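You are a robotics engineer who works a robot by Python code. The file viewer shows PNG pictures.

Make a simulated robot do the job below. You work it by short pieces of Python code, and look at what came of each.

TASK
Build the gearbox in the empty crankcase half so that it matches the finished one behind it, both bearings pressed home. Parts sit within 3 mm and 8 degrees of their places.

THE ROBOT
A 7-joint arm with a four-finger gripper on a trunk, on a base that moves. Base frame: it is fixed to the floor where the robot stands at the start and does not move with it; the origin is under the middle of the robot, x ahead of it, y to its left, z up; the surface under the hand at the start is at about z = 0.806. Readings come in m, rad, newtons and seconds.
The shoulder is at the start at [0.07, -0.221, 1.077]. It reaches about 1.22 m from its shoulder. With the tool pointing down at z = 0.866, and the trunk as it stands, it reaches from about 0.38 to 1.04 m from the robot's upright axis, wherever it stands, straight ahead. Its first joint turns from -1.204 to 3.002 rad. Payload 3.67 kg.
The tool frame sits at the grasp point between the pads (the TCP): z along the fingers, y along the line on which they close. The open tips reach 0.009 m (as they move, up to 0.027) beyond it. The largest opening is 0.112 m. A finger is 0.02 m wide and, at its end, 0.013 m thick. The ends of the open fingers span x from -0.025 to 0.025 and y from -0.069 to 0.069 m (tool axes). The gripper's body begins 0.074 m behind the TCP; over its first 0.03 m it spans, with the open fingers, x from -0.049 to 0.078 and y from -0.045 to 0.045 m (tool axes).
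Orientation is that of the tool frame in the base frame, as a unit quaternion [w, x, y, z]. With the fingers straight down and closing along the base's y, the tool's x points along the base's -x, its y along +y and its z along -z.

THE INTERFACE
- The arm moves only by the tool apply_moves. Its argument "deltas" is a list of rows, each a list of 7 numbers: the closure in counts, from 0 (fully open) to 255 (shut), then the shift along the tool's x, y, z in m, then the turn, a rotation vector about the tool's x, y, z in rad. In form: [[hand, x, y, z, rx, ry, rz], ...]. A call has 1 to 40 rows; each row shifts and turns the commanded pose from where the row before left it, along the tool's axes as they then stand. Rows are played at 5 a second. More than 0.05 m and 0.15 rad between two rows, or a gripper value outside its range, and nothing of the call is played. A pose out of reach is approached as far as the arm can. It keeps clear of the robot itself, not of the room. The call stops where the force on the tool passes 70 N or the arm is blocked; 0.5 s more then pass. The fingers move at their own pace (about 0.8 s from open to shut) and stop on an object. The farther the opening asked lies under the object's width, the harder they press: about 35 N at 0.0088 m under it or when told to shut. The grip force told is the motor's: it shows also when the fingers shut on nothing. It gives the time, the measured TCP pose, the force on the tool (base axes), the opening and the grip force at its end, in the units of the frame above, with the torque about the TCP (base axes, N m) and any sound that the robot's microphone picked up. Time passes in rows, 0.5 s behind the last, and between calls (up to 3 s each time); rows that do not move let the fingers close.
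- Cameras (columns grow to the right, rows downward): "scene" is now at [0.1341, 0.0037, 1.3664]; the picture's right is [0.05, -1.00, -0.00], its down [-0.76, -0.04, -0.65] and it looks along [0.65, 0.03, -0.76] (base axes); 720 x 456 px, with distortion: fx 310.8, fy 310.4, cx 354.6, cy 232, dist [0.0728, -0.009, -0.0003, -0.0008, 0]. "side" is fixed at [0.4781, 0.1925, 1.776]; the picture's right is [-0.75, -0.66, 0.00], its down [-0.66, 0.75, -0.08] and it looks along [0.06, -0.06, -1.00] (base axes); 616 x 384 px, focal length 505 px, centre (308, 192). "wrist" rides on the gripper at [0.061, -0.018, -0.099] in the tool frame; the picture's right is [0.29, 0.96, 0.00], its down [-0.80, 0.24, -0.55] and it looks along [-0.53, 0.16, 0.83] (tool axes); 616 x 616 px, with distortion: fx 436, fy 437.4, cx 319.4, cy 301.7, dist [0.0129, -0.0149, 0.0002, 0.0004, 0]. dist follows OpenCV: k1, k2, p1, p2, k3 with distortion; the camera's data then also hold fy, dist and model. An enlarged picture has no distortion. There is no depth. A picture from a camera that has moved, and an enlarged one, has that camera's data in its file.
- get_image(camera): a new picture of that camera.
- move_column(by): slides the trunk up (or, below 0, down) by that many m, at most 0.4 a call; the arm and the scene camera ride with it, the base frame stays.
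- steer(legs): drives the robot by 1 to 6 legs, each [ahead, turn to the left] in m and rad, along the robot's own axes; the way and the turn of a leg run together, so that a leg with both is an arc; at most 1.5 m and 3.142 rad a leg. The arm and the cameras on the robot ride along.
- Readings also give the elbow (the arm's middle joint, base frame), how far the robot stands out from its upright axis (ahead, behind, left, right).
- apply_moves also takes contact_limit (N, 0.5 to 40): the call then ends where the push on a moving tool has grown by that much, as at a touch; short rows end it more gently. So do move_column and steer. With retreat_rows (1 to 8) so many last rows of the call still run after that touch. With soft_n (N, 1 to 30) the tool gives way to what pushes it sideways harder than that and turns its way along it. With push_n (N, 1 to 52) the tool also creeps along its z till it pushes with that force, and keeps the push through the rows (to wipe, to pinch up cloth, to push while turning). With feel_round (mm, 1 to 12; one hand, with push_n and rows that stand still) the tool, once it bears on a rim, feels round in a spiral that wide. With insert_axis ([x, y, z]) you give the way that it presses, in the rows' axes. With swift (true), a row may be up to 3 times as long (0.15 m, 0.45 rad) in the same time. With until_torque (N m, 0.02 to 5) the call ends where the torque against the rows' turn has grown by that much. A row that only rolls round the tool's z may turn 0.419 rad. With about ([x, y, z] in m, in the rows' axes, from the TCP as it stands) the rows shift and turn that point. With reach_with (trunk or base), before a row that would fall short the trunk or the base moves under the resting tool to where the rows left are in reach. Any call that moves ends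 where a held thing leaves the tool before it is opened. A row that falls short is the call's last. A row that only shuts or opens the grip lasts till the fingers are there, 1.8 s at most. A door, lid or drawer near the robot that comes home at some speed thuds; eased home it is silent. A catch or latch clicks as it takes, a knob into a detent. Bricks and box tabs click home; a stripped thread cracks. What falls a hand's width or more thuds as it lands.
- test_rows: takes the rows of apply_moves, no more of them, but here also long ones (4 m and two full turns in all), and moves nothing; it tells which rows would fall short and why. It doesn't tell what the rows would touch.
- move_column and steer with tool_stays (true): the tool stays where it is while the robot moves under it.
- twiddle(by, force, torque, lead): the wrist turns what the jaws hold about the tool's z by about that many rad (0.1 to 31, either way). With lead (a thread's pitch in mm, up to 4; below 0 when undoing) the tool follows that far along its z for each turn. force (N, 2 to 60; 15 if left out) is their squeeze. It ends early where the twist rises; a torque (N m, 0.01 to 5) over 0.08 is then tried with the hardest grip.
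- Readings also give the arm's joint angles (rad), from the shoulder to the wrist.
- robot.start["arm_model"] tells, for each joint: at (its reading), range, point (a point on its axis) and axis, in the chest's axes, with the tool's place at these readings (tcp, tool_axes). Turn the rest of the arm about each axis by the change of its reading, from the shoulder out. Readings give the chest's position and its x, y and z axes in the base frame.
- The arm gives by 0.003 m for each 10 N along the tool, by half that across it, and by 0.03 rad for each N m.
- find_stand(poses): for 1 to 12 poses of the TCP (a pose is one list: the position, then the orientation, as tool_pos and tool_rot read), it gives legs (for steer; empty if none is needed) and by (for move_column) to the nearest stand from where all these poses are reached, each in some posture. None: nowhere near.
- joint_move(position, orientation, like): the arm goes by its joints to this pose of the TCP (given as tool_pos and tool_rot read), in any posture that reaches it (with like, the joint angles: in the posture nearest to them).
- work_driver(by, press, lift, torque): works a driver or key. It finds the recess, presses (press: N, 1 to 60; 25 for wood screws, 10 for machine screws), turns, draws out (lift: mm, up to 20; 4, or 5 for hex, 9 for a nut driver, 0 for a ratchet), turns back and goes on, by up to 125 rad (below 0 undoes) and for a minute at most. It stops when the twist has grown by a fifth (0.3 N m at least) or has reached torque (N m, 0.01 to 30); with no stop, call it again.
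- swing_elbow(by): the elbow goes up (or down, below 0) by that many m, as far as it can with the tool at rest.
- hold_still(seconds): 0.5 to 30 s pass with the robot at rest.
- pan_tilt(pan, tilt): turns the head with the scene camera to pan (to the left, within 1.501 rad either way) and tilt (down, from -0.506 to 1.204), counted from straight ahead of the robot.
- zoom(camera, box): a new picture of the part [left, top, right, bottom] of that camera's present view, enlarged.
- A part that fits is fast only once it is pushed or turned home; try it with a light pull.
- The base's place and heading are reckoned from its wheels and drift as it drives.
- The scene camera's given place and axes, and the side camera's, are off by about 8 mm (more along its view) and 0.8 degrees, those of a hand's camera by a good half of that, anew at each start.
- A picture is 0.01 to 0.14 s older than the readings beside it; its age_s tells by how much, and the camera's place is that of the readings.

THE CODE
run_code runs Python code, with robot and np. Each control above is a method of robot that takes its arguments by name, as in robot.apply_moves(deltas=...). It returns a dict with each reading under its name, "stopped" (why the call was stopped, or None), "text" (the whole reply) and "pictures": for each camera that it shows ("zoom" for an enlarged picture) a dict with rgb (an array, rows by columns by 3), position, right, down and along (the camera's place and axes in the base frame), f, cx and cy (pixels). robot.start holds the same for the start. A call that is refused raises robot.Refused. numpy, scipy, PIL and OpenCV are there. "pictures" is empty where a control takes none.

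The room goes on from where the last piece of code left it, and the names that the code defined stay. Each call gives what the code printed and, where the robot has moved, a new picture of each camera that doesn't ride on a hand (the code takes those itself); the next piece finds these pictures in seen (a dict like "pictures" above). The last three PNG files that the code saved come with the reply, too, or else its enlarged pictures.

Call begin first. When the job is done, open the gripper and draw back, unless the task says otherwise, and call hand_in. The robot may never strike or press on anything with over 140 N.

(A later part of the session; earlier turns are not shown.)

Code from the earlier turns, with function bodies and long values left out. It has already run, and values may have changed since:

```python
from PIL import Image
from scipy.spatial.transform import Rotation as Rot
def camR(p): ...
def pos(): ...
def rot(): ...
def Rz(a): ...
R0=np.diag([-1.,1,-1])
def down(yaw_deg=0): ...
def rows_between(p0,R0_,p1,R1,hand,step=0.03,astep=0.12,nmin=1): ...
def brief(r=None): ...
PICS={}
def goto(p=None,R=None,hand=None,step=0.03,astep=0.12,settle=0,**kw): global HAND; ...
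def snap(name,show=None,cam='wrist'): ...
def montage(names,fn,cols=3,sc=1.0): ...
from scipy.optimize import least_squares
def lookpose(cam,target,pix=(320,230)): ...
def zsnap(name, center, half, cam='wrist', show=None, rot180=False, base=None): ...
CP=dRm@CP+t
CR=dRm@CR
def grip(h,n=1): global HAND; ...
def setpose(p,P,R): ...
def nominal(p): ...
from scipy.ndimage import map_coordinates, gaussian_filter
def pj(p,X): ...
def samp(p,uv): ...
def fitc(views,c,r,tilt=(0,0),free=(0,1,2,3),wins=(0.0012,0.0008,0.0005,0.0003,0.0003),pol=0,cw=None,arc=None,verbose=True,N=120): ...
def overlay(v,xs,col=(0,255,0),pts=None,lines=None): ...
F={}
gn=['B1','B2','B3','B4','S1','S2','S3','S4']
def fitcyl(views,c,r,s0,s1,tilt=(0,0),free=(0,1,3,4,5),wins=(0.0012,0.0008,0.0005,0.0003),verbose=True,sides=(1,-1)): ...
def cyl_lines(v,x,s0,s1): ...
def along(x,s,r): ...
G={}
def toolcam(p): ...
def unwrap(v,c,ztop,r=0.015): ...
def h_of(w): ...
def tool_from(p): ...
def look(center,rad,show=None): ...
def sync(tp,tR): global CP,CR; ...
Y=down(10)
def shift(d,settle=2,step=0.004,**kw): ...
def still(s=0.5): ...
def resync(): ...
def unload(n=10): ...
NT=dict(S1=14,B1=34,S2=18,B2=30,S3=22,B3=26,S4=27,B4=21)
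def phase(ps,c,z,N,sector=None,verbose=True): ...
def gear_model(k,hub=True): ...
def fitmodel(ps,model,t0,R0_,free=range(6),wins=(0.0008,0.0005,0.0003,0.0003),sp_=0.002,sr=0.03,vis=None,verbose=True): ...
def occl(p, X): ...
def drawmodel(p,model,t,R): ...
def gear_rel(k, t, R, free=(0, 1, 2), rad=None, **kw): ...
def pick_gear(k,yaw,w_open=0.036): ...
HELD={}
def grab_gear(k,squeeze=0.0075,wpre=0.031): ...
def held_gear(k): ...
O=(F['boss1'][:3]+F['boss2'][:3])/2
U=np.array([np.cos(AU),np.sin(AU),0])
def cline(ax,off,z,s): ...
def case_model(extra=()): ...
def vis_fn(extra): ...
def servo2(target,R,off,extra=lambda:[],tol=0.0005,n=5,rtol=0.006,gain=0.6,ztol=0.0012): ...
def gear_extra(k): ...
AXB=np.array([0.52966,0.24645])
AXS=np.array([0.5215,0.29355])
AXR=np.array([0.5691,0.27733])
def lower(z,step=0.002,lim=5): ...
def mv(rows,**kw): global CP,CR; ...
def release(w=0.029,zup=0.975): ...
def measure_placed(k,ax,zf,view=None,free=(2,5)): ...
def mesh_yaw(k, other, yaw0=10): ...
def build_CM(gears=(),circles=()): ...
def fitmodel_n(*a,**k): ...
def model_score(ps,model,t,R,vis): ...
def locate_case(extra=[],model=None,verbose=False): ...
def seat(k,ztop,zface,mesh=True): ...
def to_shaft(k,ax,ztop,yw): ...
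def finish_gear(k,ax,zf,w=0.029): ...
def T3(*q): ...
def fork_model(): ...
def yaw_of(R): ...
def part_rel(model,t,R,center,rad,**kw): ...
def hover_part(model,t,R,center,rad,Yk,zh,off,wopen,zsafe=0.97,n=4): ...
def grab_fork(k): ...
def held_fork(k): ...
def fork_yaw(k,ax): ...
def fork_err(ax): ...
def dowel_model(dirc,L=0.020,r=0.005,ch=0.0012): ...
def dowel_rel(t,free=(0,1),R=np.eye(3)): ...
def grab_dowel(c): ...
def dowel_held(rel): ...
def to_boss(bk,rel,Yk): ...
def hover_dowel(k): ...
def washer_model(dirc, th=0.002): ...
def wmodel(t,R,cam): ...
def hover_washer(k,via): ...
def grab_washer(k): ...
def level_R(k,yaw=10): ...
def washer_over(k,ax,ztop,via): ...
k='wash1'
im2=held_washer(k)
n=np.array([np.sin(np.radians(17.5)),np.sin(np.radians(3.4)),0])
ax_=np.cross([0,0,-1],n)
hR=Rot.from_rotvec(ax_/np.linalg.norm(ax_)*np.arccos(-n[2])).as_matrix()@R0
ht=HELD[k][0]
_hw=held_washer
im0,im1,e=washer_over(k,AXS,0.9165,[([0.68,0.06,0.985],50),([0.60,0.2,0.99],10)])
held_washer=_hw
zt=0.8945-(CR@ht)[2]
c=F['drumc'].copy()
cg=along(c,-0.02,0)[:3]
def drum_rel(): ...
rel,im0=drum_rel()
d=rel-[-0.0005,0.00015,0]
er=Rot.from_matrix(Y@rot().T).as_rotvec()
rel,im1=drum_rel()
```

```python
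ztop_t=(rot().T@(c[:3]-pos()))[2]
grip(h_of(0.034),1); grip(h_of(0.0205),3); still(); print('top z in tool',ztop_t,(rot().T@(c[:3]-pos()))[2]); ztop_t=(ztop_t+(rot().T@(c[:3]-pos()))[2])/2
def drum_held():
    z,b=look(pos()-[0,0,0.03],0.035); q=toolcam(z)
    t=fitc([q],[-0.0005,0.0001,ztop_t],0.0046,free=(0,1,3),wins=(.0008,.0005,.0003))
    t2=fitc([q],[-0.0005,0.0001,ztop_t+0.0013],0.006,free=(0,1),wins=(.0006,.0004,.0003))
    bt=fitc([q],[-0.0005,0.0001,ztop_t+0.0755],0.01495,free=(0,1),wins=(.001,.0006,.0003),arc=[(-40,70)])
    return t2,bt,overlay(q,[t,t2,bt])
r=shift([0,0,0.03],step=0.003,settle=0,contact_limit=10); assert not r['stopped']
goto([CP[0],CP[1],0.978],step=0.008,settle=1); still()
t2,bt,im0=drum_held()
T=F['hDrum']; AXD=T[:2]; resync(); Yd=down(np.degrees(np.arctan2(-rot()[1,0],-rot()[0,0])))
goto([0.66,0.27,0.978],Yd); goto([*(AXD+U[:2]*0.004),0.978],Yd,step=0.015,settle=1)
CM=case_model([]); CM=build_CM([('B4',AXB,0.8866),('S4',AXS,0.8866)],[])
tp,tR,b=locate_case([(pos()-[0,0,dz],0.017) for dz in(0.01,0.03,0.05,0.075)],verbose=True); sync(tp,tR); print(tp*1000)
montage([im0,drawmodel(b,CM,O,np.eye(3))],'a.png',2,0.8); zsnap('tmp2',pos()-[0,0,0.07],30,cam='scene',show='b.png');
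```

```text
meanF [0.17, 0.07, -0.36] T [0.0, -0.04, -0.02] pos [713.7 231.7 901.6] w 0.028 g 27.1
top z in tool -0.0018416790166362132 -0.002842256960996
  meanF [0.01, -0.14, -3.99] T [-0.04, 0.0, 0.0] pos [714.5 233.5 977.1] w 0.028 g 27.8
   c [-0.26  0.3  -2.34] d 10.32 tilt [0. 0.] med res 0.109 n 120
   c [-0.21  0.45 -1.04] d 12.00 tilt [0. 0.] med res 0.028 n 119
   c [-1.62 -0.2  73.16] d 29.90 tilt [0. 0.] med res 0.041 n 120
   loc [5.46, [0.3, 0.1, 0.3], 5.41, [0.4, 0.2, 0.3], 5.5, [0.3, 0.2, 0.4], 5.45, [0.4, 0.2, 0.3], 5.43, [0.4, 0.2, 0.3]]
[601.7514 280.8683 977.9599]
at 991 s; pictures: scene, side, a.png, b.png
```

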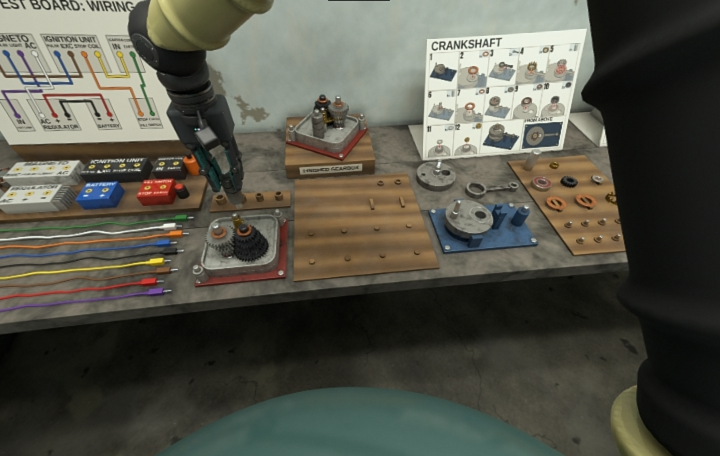

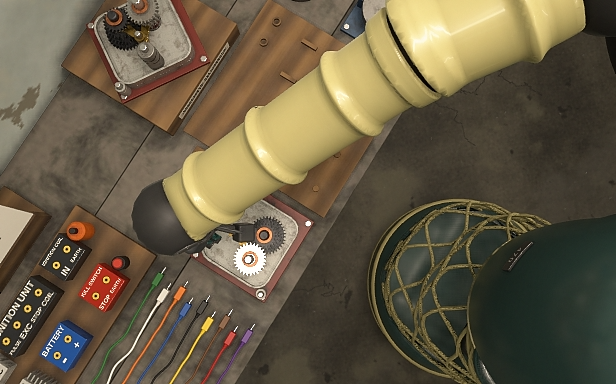

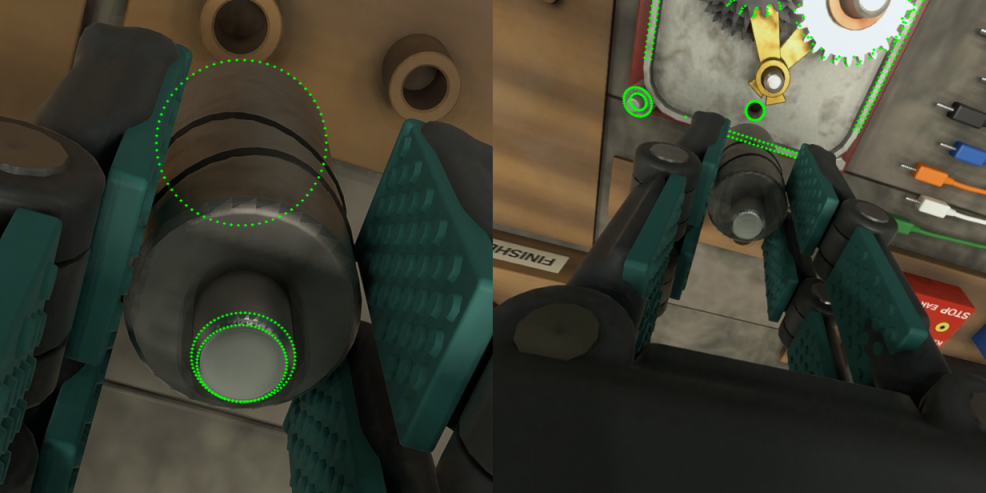

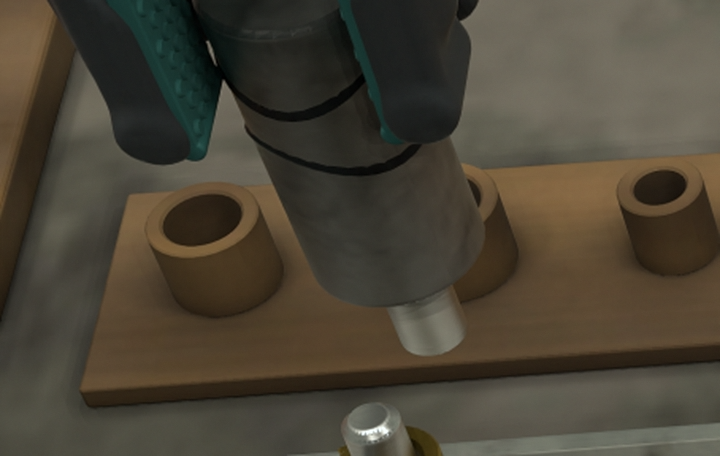

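```python
off=np.array([-0.0013,-0.00025,0.092])
ex=lambda:[(pos()-[0,0,dz],0.017) for dz in(0.01,0.03,0.05,0.075)]
b,e=servo2([*(AXD+U[:2]*0.0015),0.975],Yd,off,ex,tol=0.0008,n=3)
s=lower(0.930,0.002,3); still()
assert not s
b,e=servo2([*(AXD+U[:2]*0.0002),0.929],Yd,off,ex,tol=0.0005,n=4); still()
z,_=look([0.585,0.28,0.875],0.035); Image.fromarray(z['rgb']).resize((500,500)).save('a.png')
zsnap('tmp2',[0.595,0.282,0.845],30,cam='scene',show='b.png');
```

```text
loc [5.58, [0.4, 0.2, 0.3], 5.58, [0.4, 0.2, 0.3], 5.65, [0.3, 0.2, 0.4], 5.6, [0.4, 0.2, 0.3], 5.57, [0.4, 0.1, 0.3]]
  servo err mm [-3.09  2.5  -2.95] mrad [ 7.1 -0.1  0.6] | vs reading [-0.5 -1.  -0.4]
  servo err mm [ 0.15  0.23 -0.13] mrad [-2.1 -0.9  0.7] | vs reading [-0.5 -1.  -0.1]
  lower-> [599.2 283.3 929.8] F [-0.2, -0.1, -4.4] T [0.02, 0.0, 0.03] 
  meanF [0.05, -0.12, -3.6] T [0.0, 0.01, -0.02] pos [599.2 283.2 930. ] w 0.028 g 28.0
   loc [4.62, [-0.4, 0.1, 0.1], 4.61, [0.0, -0.3, 0.1], 4.61, [-0.4, 0.1, 0.1], 4.62, [-0.4, 0.1, 0.1], 4.62, [-0.0, -0.3, 0.2]]
  servo err mm [-1.95 -0.85 -0.78] mrad [-2.4 -0.5  0.9] | vs reading [ 0.2 -0.1 -0.2]
  servo err mm [-0.47  0.59 -1.37] mrad [-1.2  0.2  0.4] | vs reading [ 0.6 -0.1 -0.2]
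  servo err mm [-0.05 -0.8   1.15] mrad [-2.5 -1.   2. ] | vs reading [ 0.2 -0.2 -1.4]
  servo err mm [0.27 0.26 0.66] mrad [-1.1 -0.8  0.4] | vs reading [ 0.1 -0.3 -0.8]
  meanF [-0.07, 0.21, -3.73] T [0.01, -0.02, 0.0] pos [597.1 282.3 929.1] w 0.028 g 27.7
at 1000 s; pictures: scene, side, a.png, b.png
```

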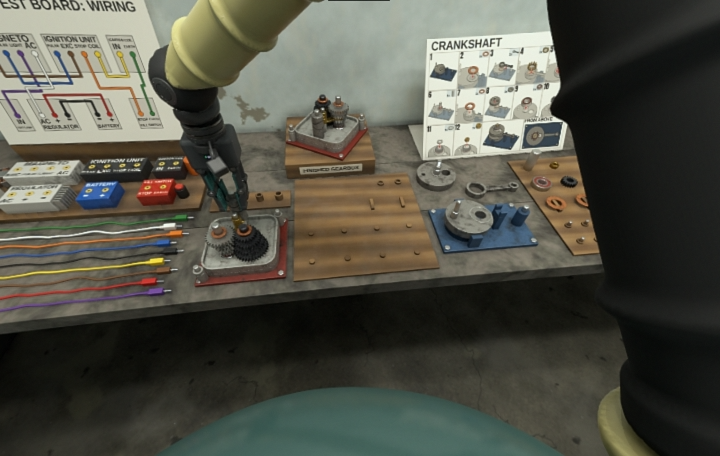

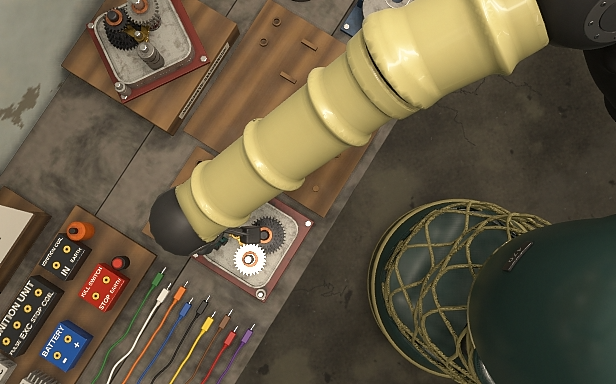

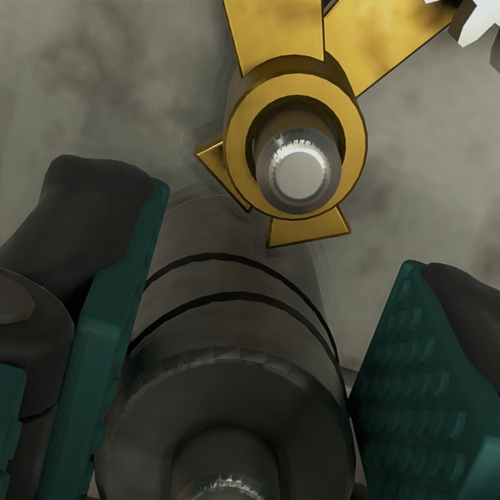

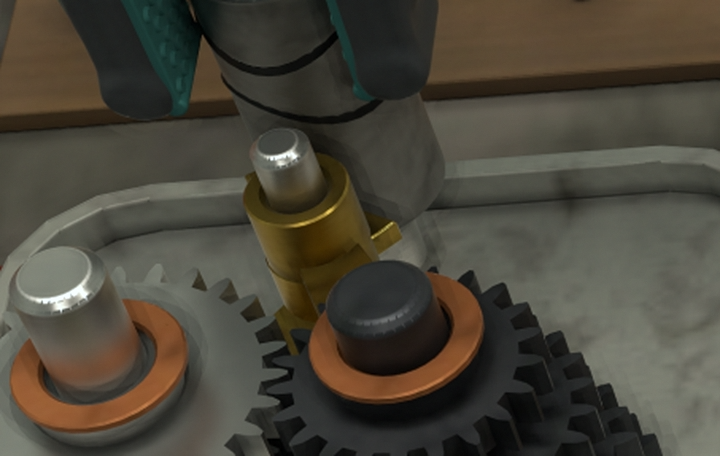

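```python
s=lower(0.900,0.0008,5); still(); print('drum top',(pos()[2]-(-ztop_t)*-1)*1000 if False else (pos()+rot()@[0,0,ztop_t])*1000)
zsnap('tmp2',[0.595,0.282,0.855],30,cam='scene',show='b.png');
```

```text
EXTRA: ['stopped in row 36: t..contact']
  lower-> [597.7 282.6 905.3] F [0.9, -1.8, -1.7] T [-0.05, -0.02, 0.02] STOP
  meanF [0.34, -0.46, -2.34] T [-0.04, -0.02, 0.01] pos [597.7 282.6 905.3] w 0.028 g 27.4
drum top [597.7051 282.5957 907.642 ]
at 1008 s; pictures: scene, side, b.png
```

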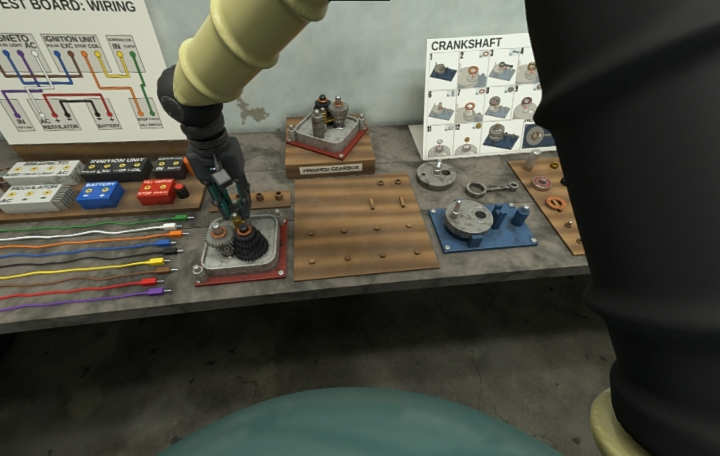

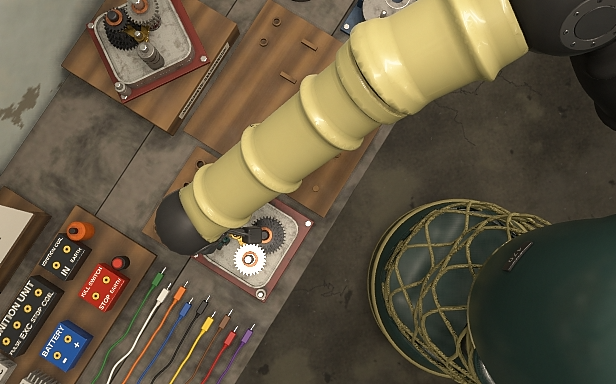

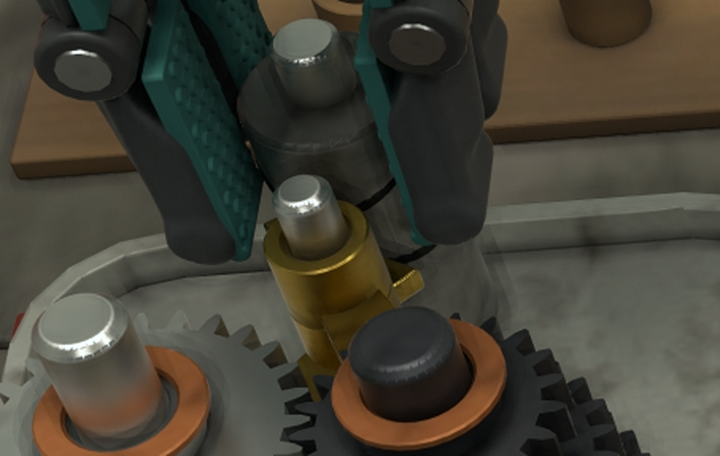

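```python
release(0.038,0.99); grip(0,1)
VER=[]
def vshot(name,center=(0.55,0.272,0.87),rad=0.085):
    tp,tR,b=locate_case(); sync(tp,tR); z,_=look(np.array(center),rad); setpose(z,b['position'],camR(b)); PICS[name]=z; VER.append(name); return z
goto([0.56,0.27,1.0],Y,settle=2); vshot('v0',rad=0.11)
goto([0.56,0.275,1.0],down(90),settle=2); vshot('v1',rad=0.11)
TG2=np.array([0.55,0.272,0.87])
goto([0.58,0.12,1.0],down(90))
for nme,cam in(('v2',(0.62,0.02,0.94)),('v3',(0.74,0.10,0.97))):
    p,R,s=lookpose(cam,TG2); tx=robot.test_rows(deltas=rows_between(CP,CR,p+[0,0,0.04],R,0,0.1,0.3))['text']; print(p,s,tx[:150])
    if 'every row' in tx:
        goto(p+[0,0,0.04],R); goto(p,R,settle=2,contact_limit=5); b=snap(nme+'b'); setpose(b,*nominal(b)); z,_=look(TG2,0.085); PICS[nme]=z; VER.append(nme); goto(p+[0,0,0.05],R)
montage([PICS[n]['rgb'][::-1,::-1] for n in VER],'a.png',2)
```

```text
[0.5848 0.1314 0.9252] [98.388  51.5207] every row is in reach
[0.6526 0.1739 0.9425] [130.4455  45.1382] every row is in reach
at 1030 s; pictures: scene, side, a.png
```

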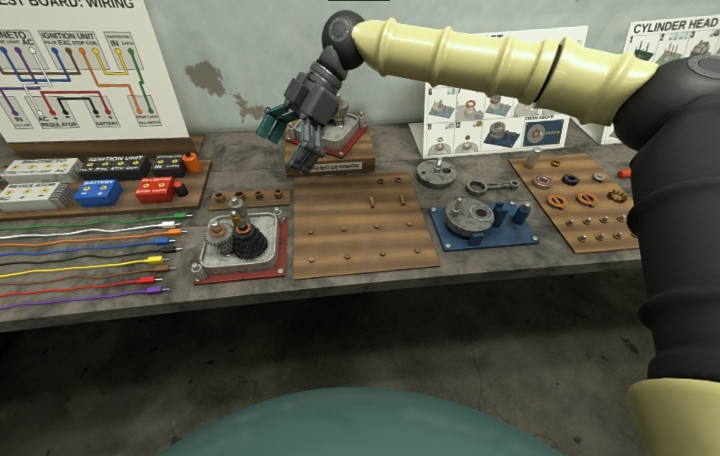

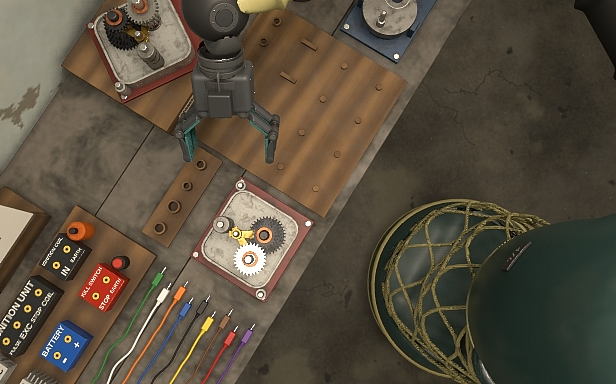

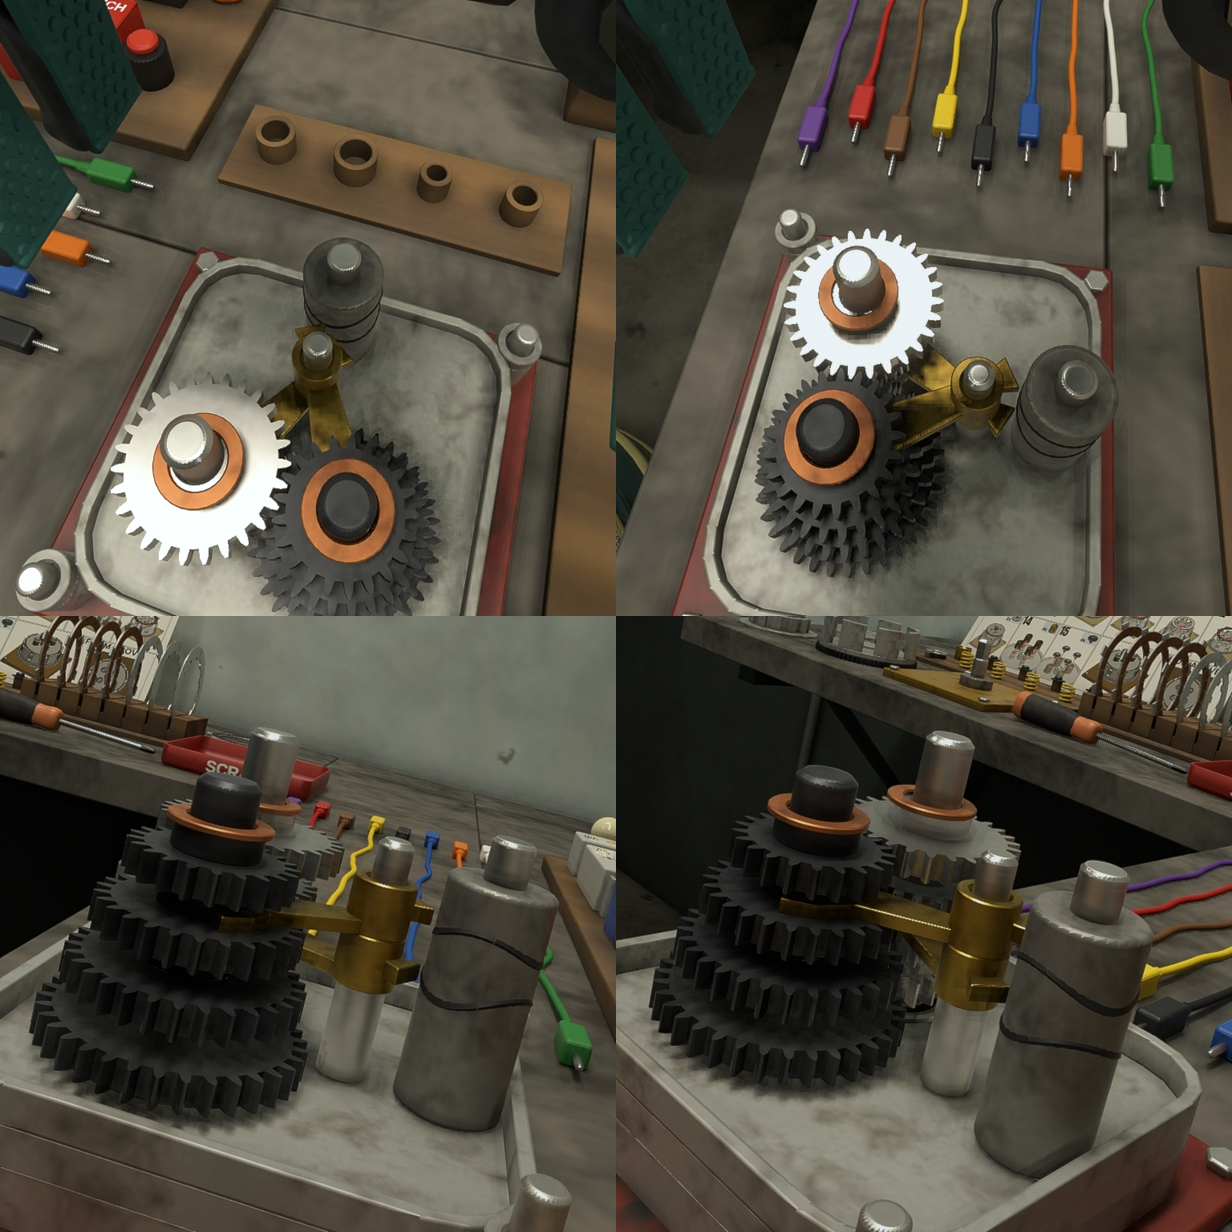

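```python
goto([0.60,0.05,1.06],down(60)); goto([0.58,-0.02,1.10],down(0),settle=1); brief()
ours={}
for n,c0,r in(('shS',[*AXS,0.9165],0.0055),('shB',[*AXB,0.9065],0.0066),('rod',[*AXR,0.898],0.0033),('drum',[*AXD,0.907],0.0047),('wS',[*AXS,0.8948],0.014),('wB',[*AXB,0.8948],0.014),('d1',[*F['boss1'][:2],0.851],0.004),('d2',[*F['boss2'][:2],0.851],0.004)):
    print(n,end=''); ours[n]=fitc(VER if n[0]!='d' or n=='drum' else VER[:2],c0,r,wins=(.0008,.0005,.0003))
dz=np.mean([G[n][2]-ours[n][2] for n in G]); a=np.radians(147.8); cg_=np.mean([G[n][:2] for n in G],0); co=np.mean([ours[n][:2] for n in G],0)
for n in G: print(n,'finished minus ours (mm)',np.round(np.r_[Rz(-a)[:2,:2]@(G[n][:2]-cg_)-(ours[n][:2]-co),G[n][2]-ours[n][2]-dz]*1000,1))
print('dz',dz)
ims=[]
for v in('f1z','f3z'):
    xs=[np.r_[G['w'+g[0]][:2],0.8418+0.015*(int(g[1])-1)+dz,NT[g]/1000+0.0018] for g in gn if (g[0]=='S')==(v=='f1z')]
    ims.append(overlay(v,xs)[::-1,::-1])
montage(ims,'a.png',2,0.8)
u1=unwrap('f3z',G['drum'],0.9557); u1=np.roll(u1,-int(147.8*2),1); u2=unwrap('v3',ours['drum'],ours['drum'][2]); montage([u1,u2],'b.png',1)
```

```text
pos [ 0.5813 -0.0196  1.0988] z_ax [ 0.006  0.004 -1.   ] yaw -0.3 F [-0.3, 0.0, -0.6] T [-0.04, 0.03, -0.04] w 0.1118 g 0.0 stop None
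shS   c [521.31 293.13 916.12] d 10.99 tilt [0. 0.] med res 0.117 n 480
shB   c [529.56 246.09 906.46] d 12.60 tilt [0. 0.] med res 0.176 n 477
rod   c [568.81 276.32 898.57] d 6.37 tilt [0. 0.] med res 0.187 n 478
drum   c [598.48 282.46 906.46] d 9.94 tilt [0. 0.] med res 0.195 n 475
wS   c [520.47 292.86 894.93] d 27.99 tilt [0. 0.] med res 0.287 n 447
wB   c [529.68 245.98 895.34] d 27.25 tilt [0. 0.] med res 0.114 n 449
d1   c [  8112.9   -1687.4  -14587.33] d 516.51 tilt [0. 0.] med res 0.080 n 120
d2   c [465.75 332.6  851.68] d 7.66 tilt [0. 0.] med res 0.113 n 240
shS finished minus ours (mm) [-0.2 -0.  -0.4]
shB finished minus ours (mm) [-0.3 -0.8 -0.8]
rod finished minus ours (mm) [-0.2  0.6 -0.5]
drum finished minus ours (mm) [-0.3 -0.5 -0.2]
wS finished minus ours (mm) [1.1 0.5 1.2]
wB finished minus ours (mm) [0.  0.2 0.8]
dz 0.04950547409930778
at 1036 s; pictures: scene, side, a.png, b.png
```

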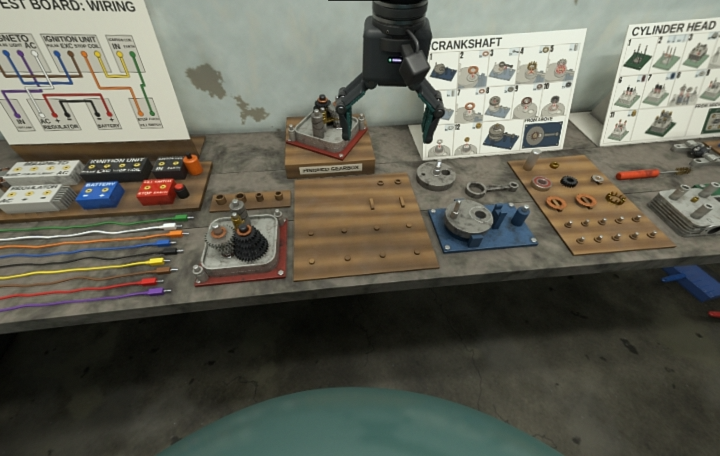

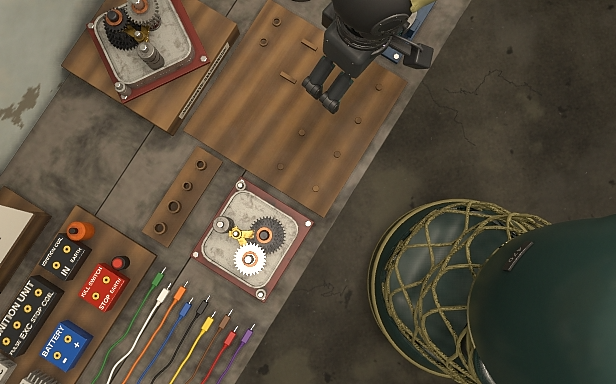

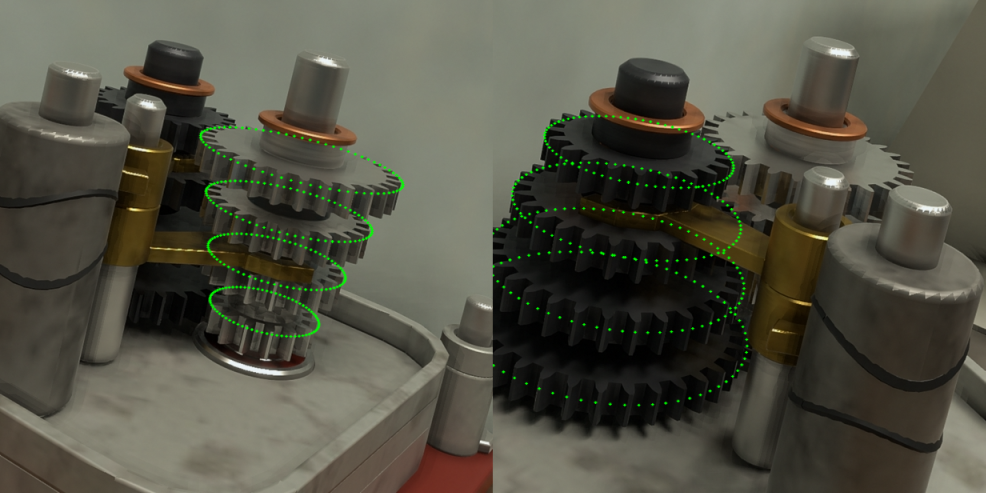

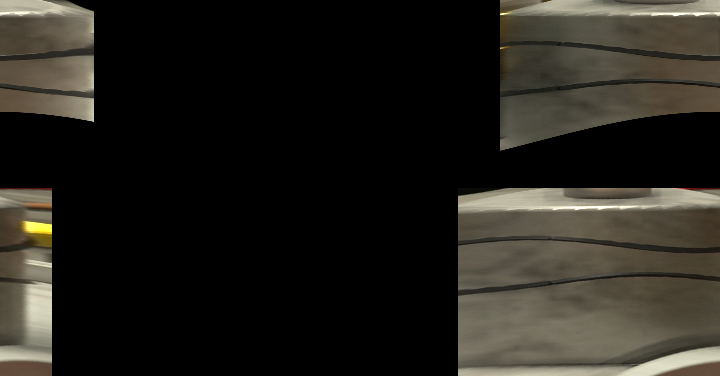

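```python
def groove_phase(v,c0,ztop):
    p=PICS[v]; x=fitcyl([p],np.r_[c0[:2],ztop],0.01495,-0.07,-0.016,free=(0,1),verbose=False,wins=(.002,.001,.0005,.0003))
    d=p['position']-x[:3]; a0=np.arctan2(d[1],d[0]); 
    e=np.array([-np.sin(a0),np.cos(a0)]); cc=np.array(c0[:2])+e*((x[:2]-c0[:2])@e)   # take only the sideways correction
    th=a0+np.radians(np.arange(-58,59,2)); out=[]
    for lo,hi in((0.019,0.034),(0.034,0.049)):
        zz=ztop-np.arange(lo,hi,0.0001); T_,Z_=np.meshgrid(th,zz); X=np.c_[cc[0]+0.0151*np.cos(T_.ravel()),cc[1]+0.0151*np.sin(T_.ravel()),Z_.ravel()]
        uv=pj(p,X); g=gaussian_filter(samp(p,uv).mean(1).reshape(T_.shape),(5,0)); zg=zz[g.argmin(0)]; ok=((uv.min(1)>0)&(uv.max(1)<615)).reshape(T_.shape).all(0)
        s=least_squares(lambda q:(q[0]+0.003*np.cos(2*(th-q[1]))-zg)[ok]*1000,[np.median(zg),min(np.radians(np.arange(0,180,5)),key=lambda a:np.median(abs((0.003*np.cos(2*(th-a))-zg)[ok]-np.median((0.003*np.cos(2*(th-a))-zg)[ok]))))],loss='cauchy',f_scale=0.2)
        out.append((round(np.degrees(s.x[1])%180,1),round(float(np.median(abs(s.fun))),2)))
    return out
for v in('f2','f3z'): print('finished',v,[(round((a-147.8)%180,1),r) for a,r in groove_phase(v,G['drum'],0.9557)])
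for v in('v2','v3'): print('ours',v,groove_phase(v,ours['drum'],0.9068))
zsnap('end',[0.55,0.272,0.86],62,cam='scene',show='a.png');
```

```text
finished f2 [(np.float64(87.0), 0.15), (np.float64(149.1), 0.14)]
finished f3z [(np.float64(87.3), 0.05), (np.float64(143.5), 0.08)]
ours v2 [(np.float64(88.4), 0.09), (np.float64(149.8), 0.09)]
ours v3 [(np.float64(88.5), 0.16), (np.float64(146.0), 0.11)]
at 1036 s; pictures: a.png
```

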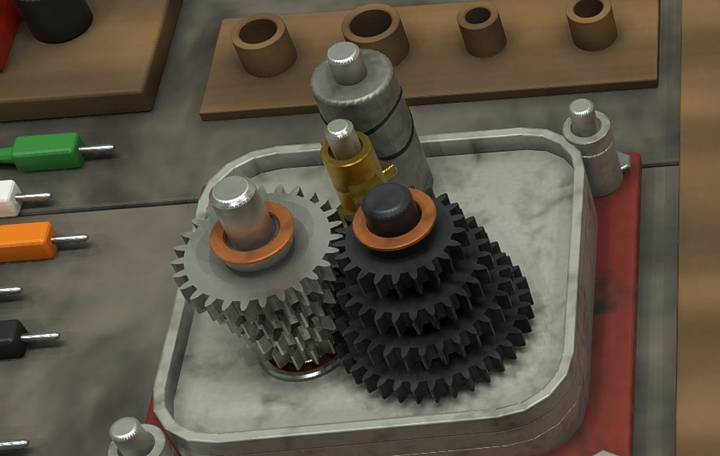

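Request:
hand_in()

```text
Handed in.
```

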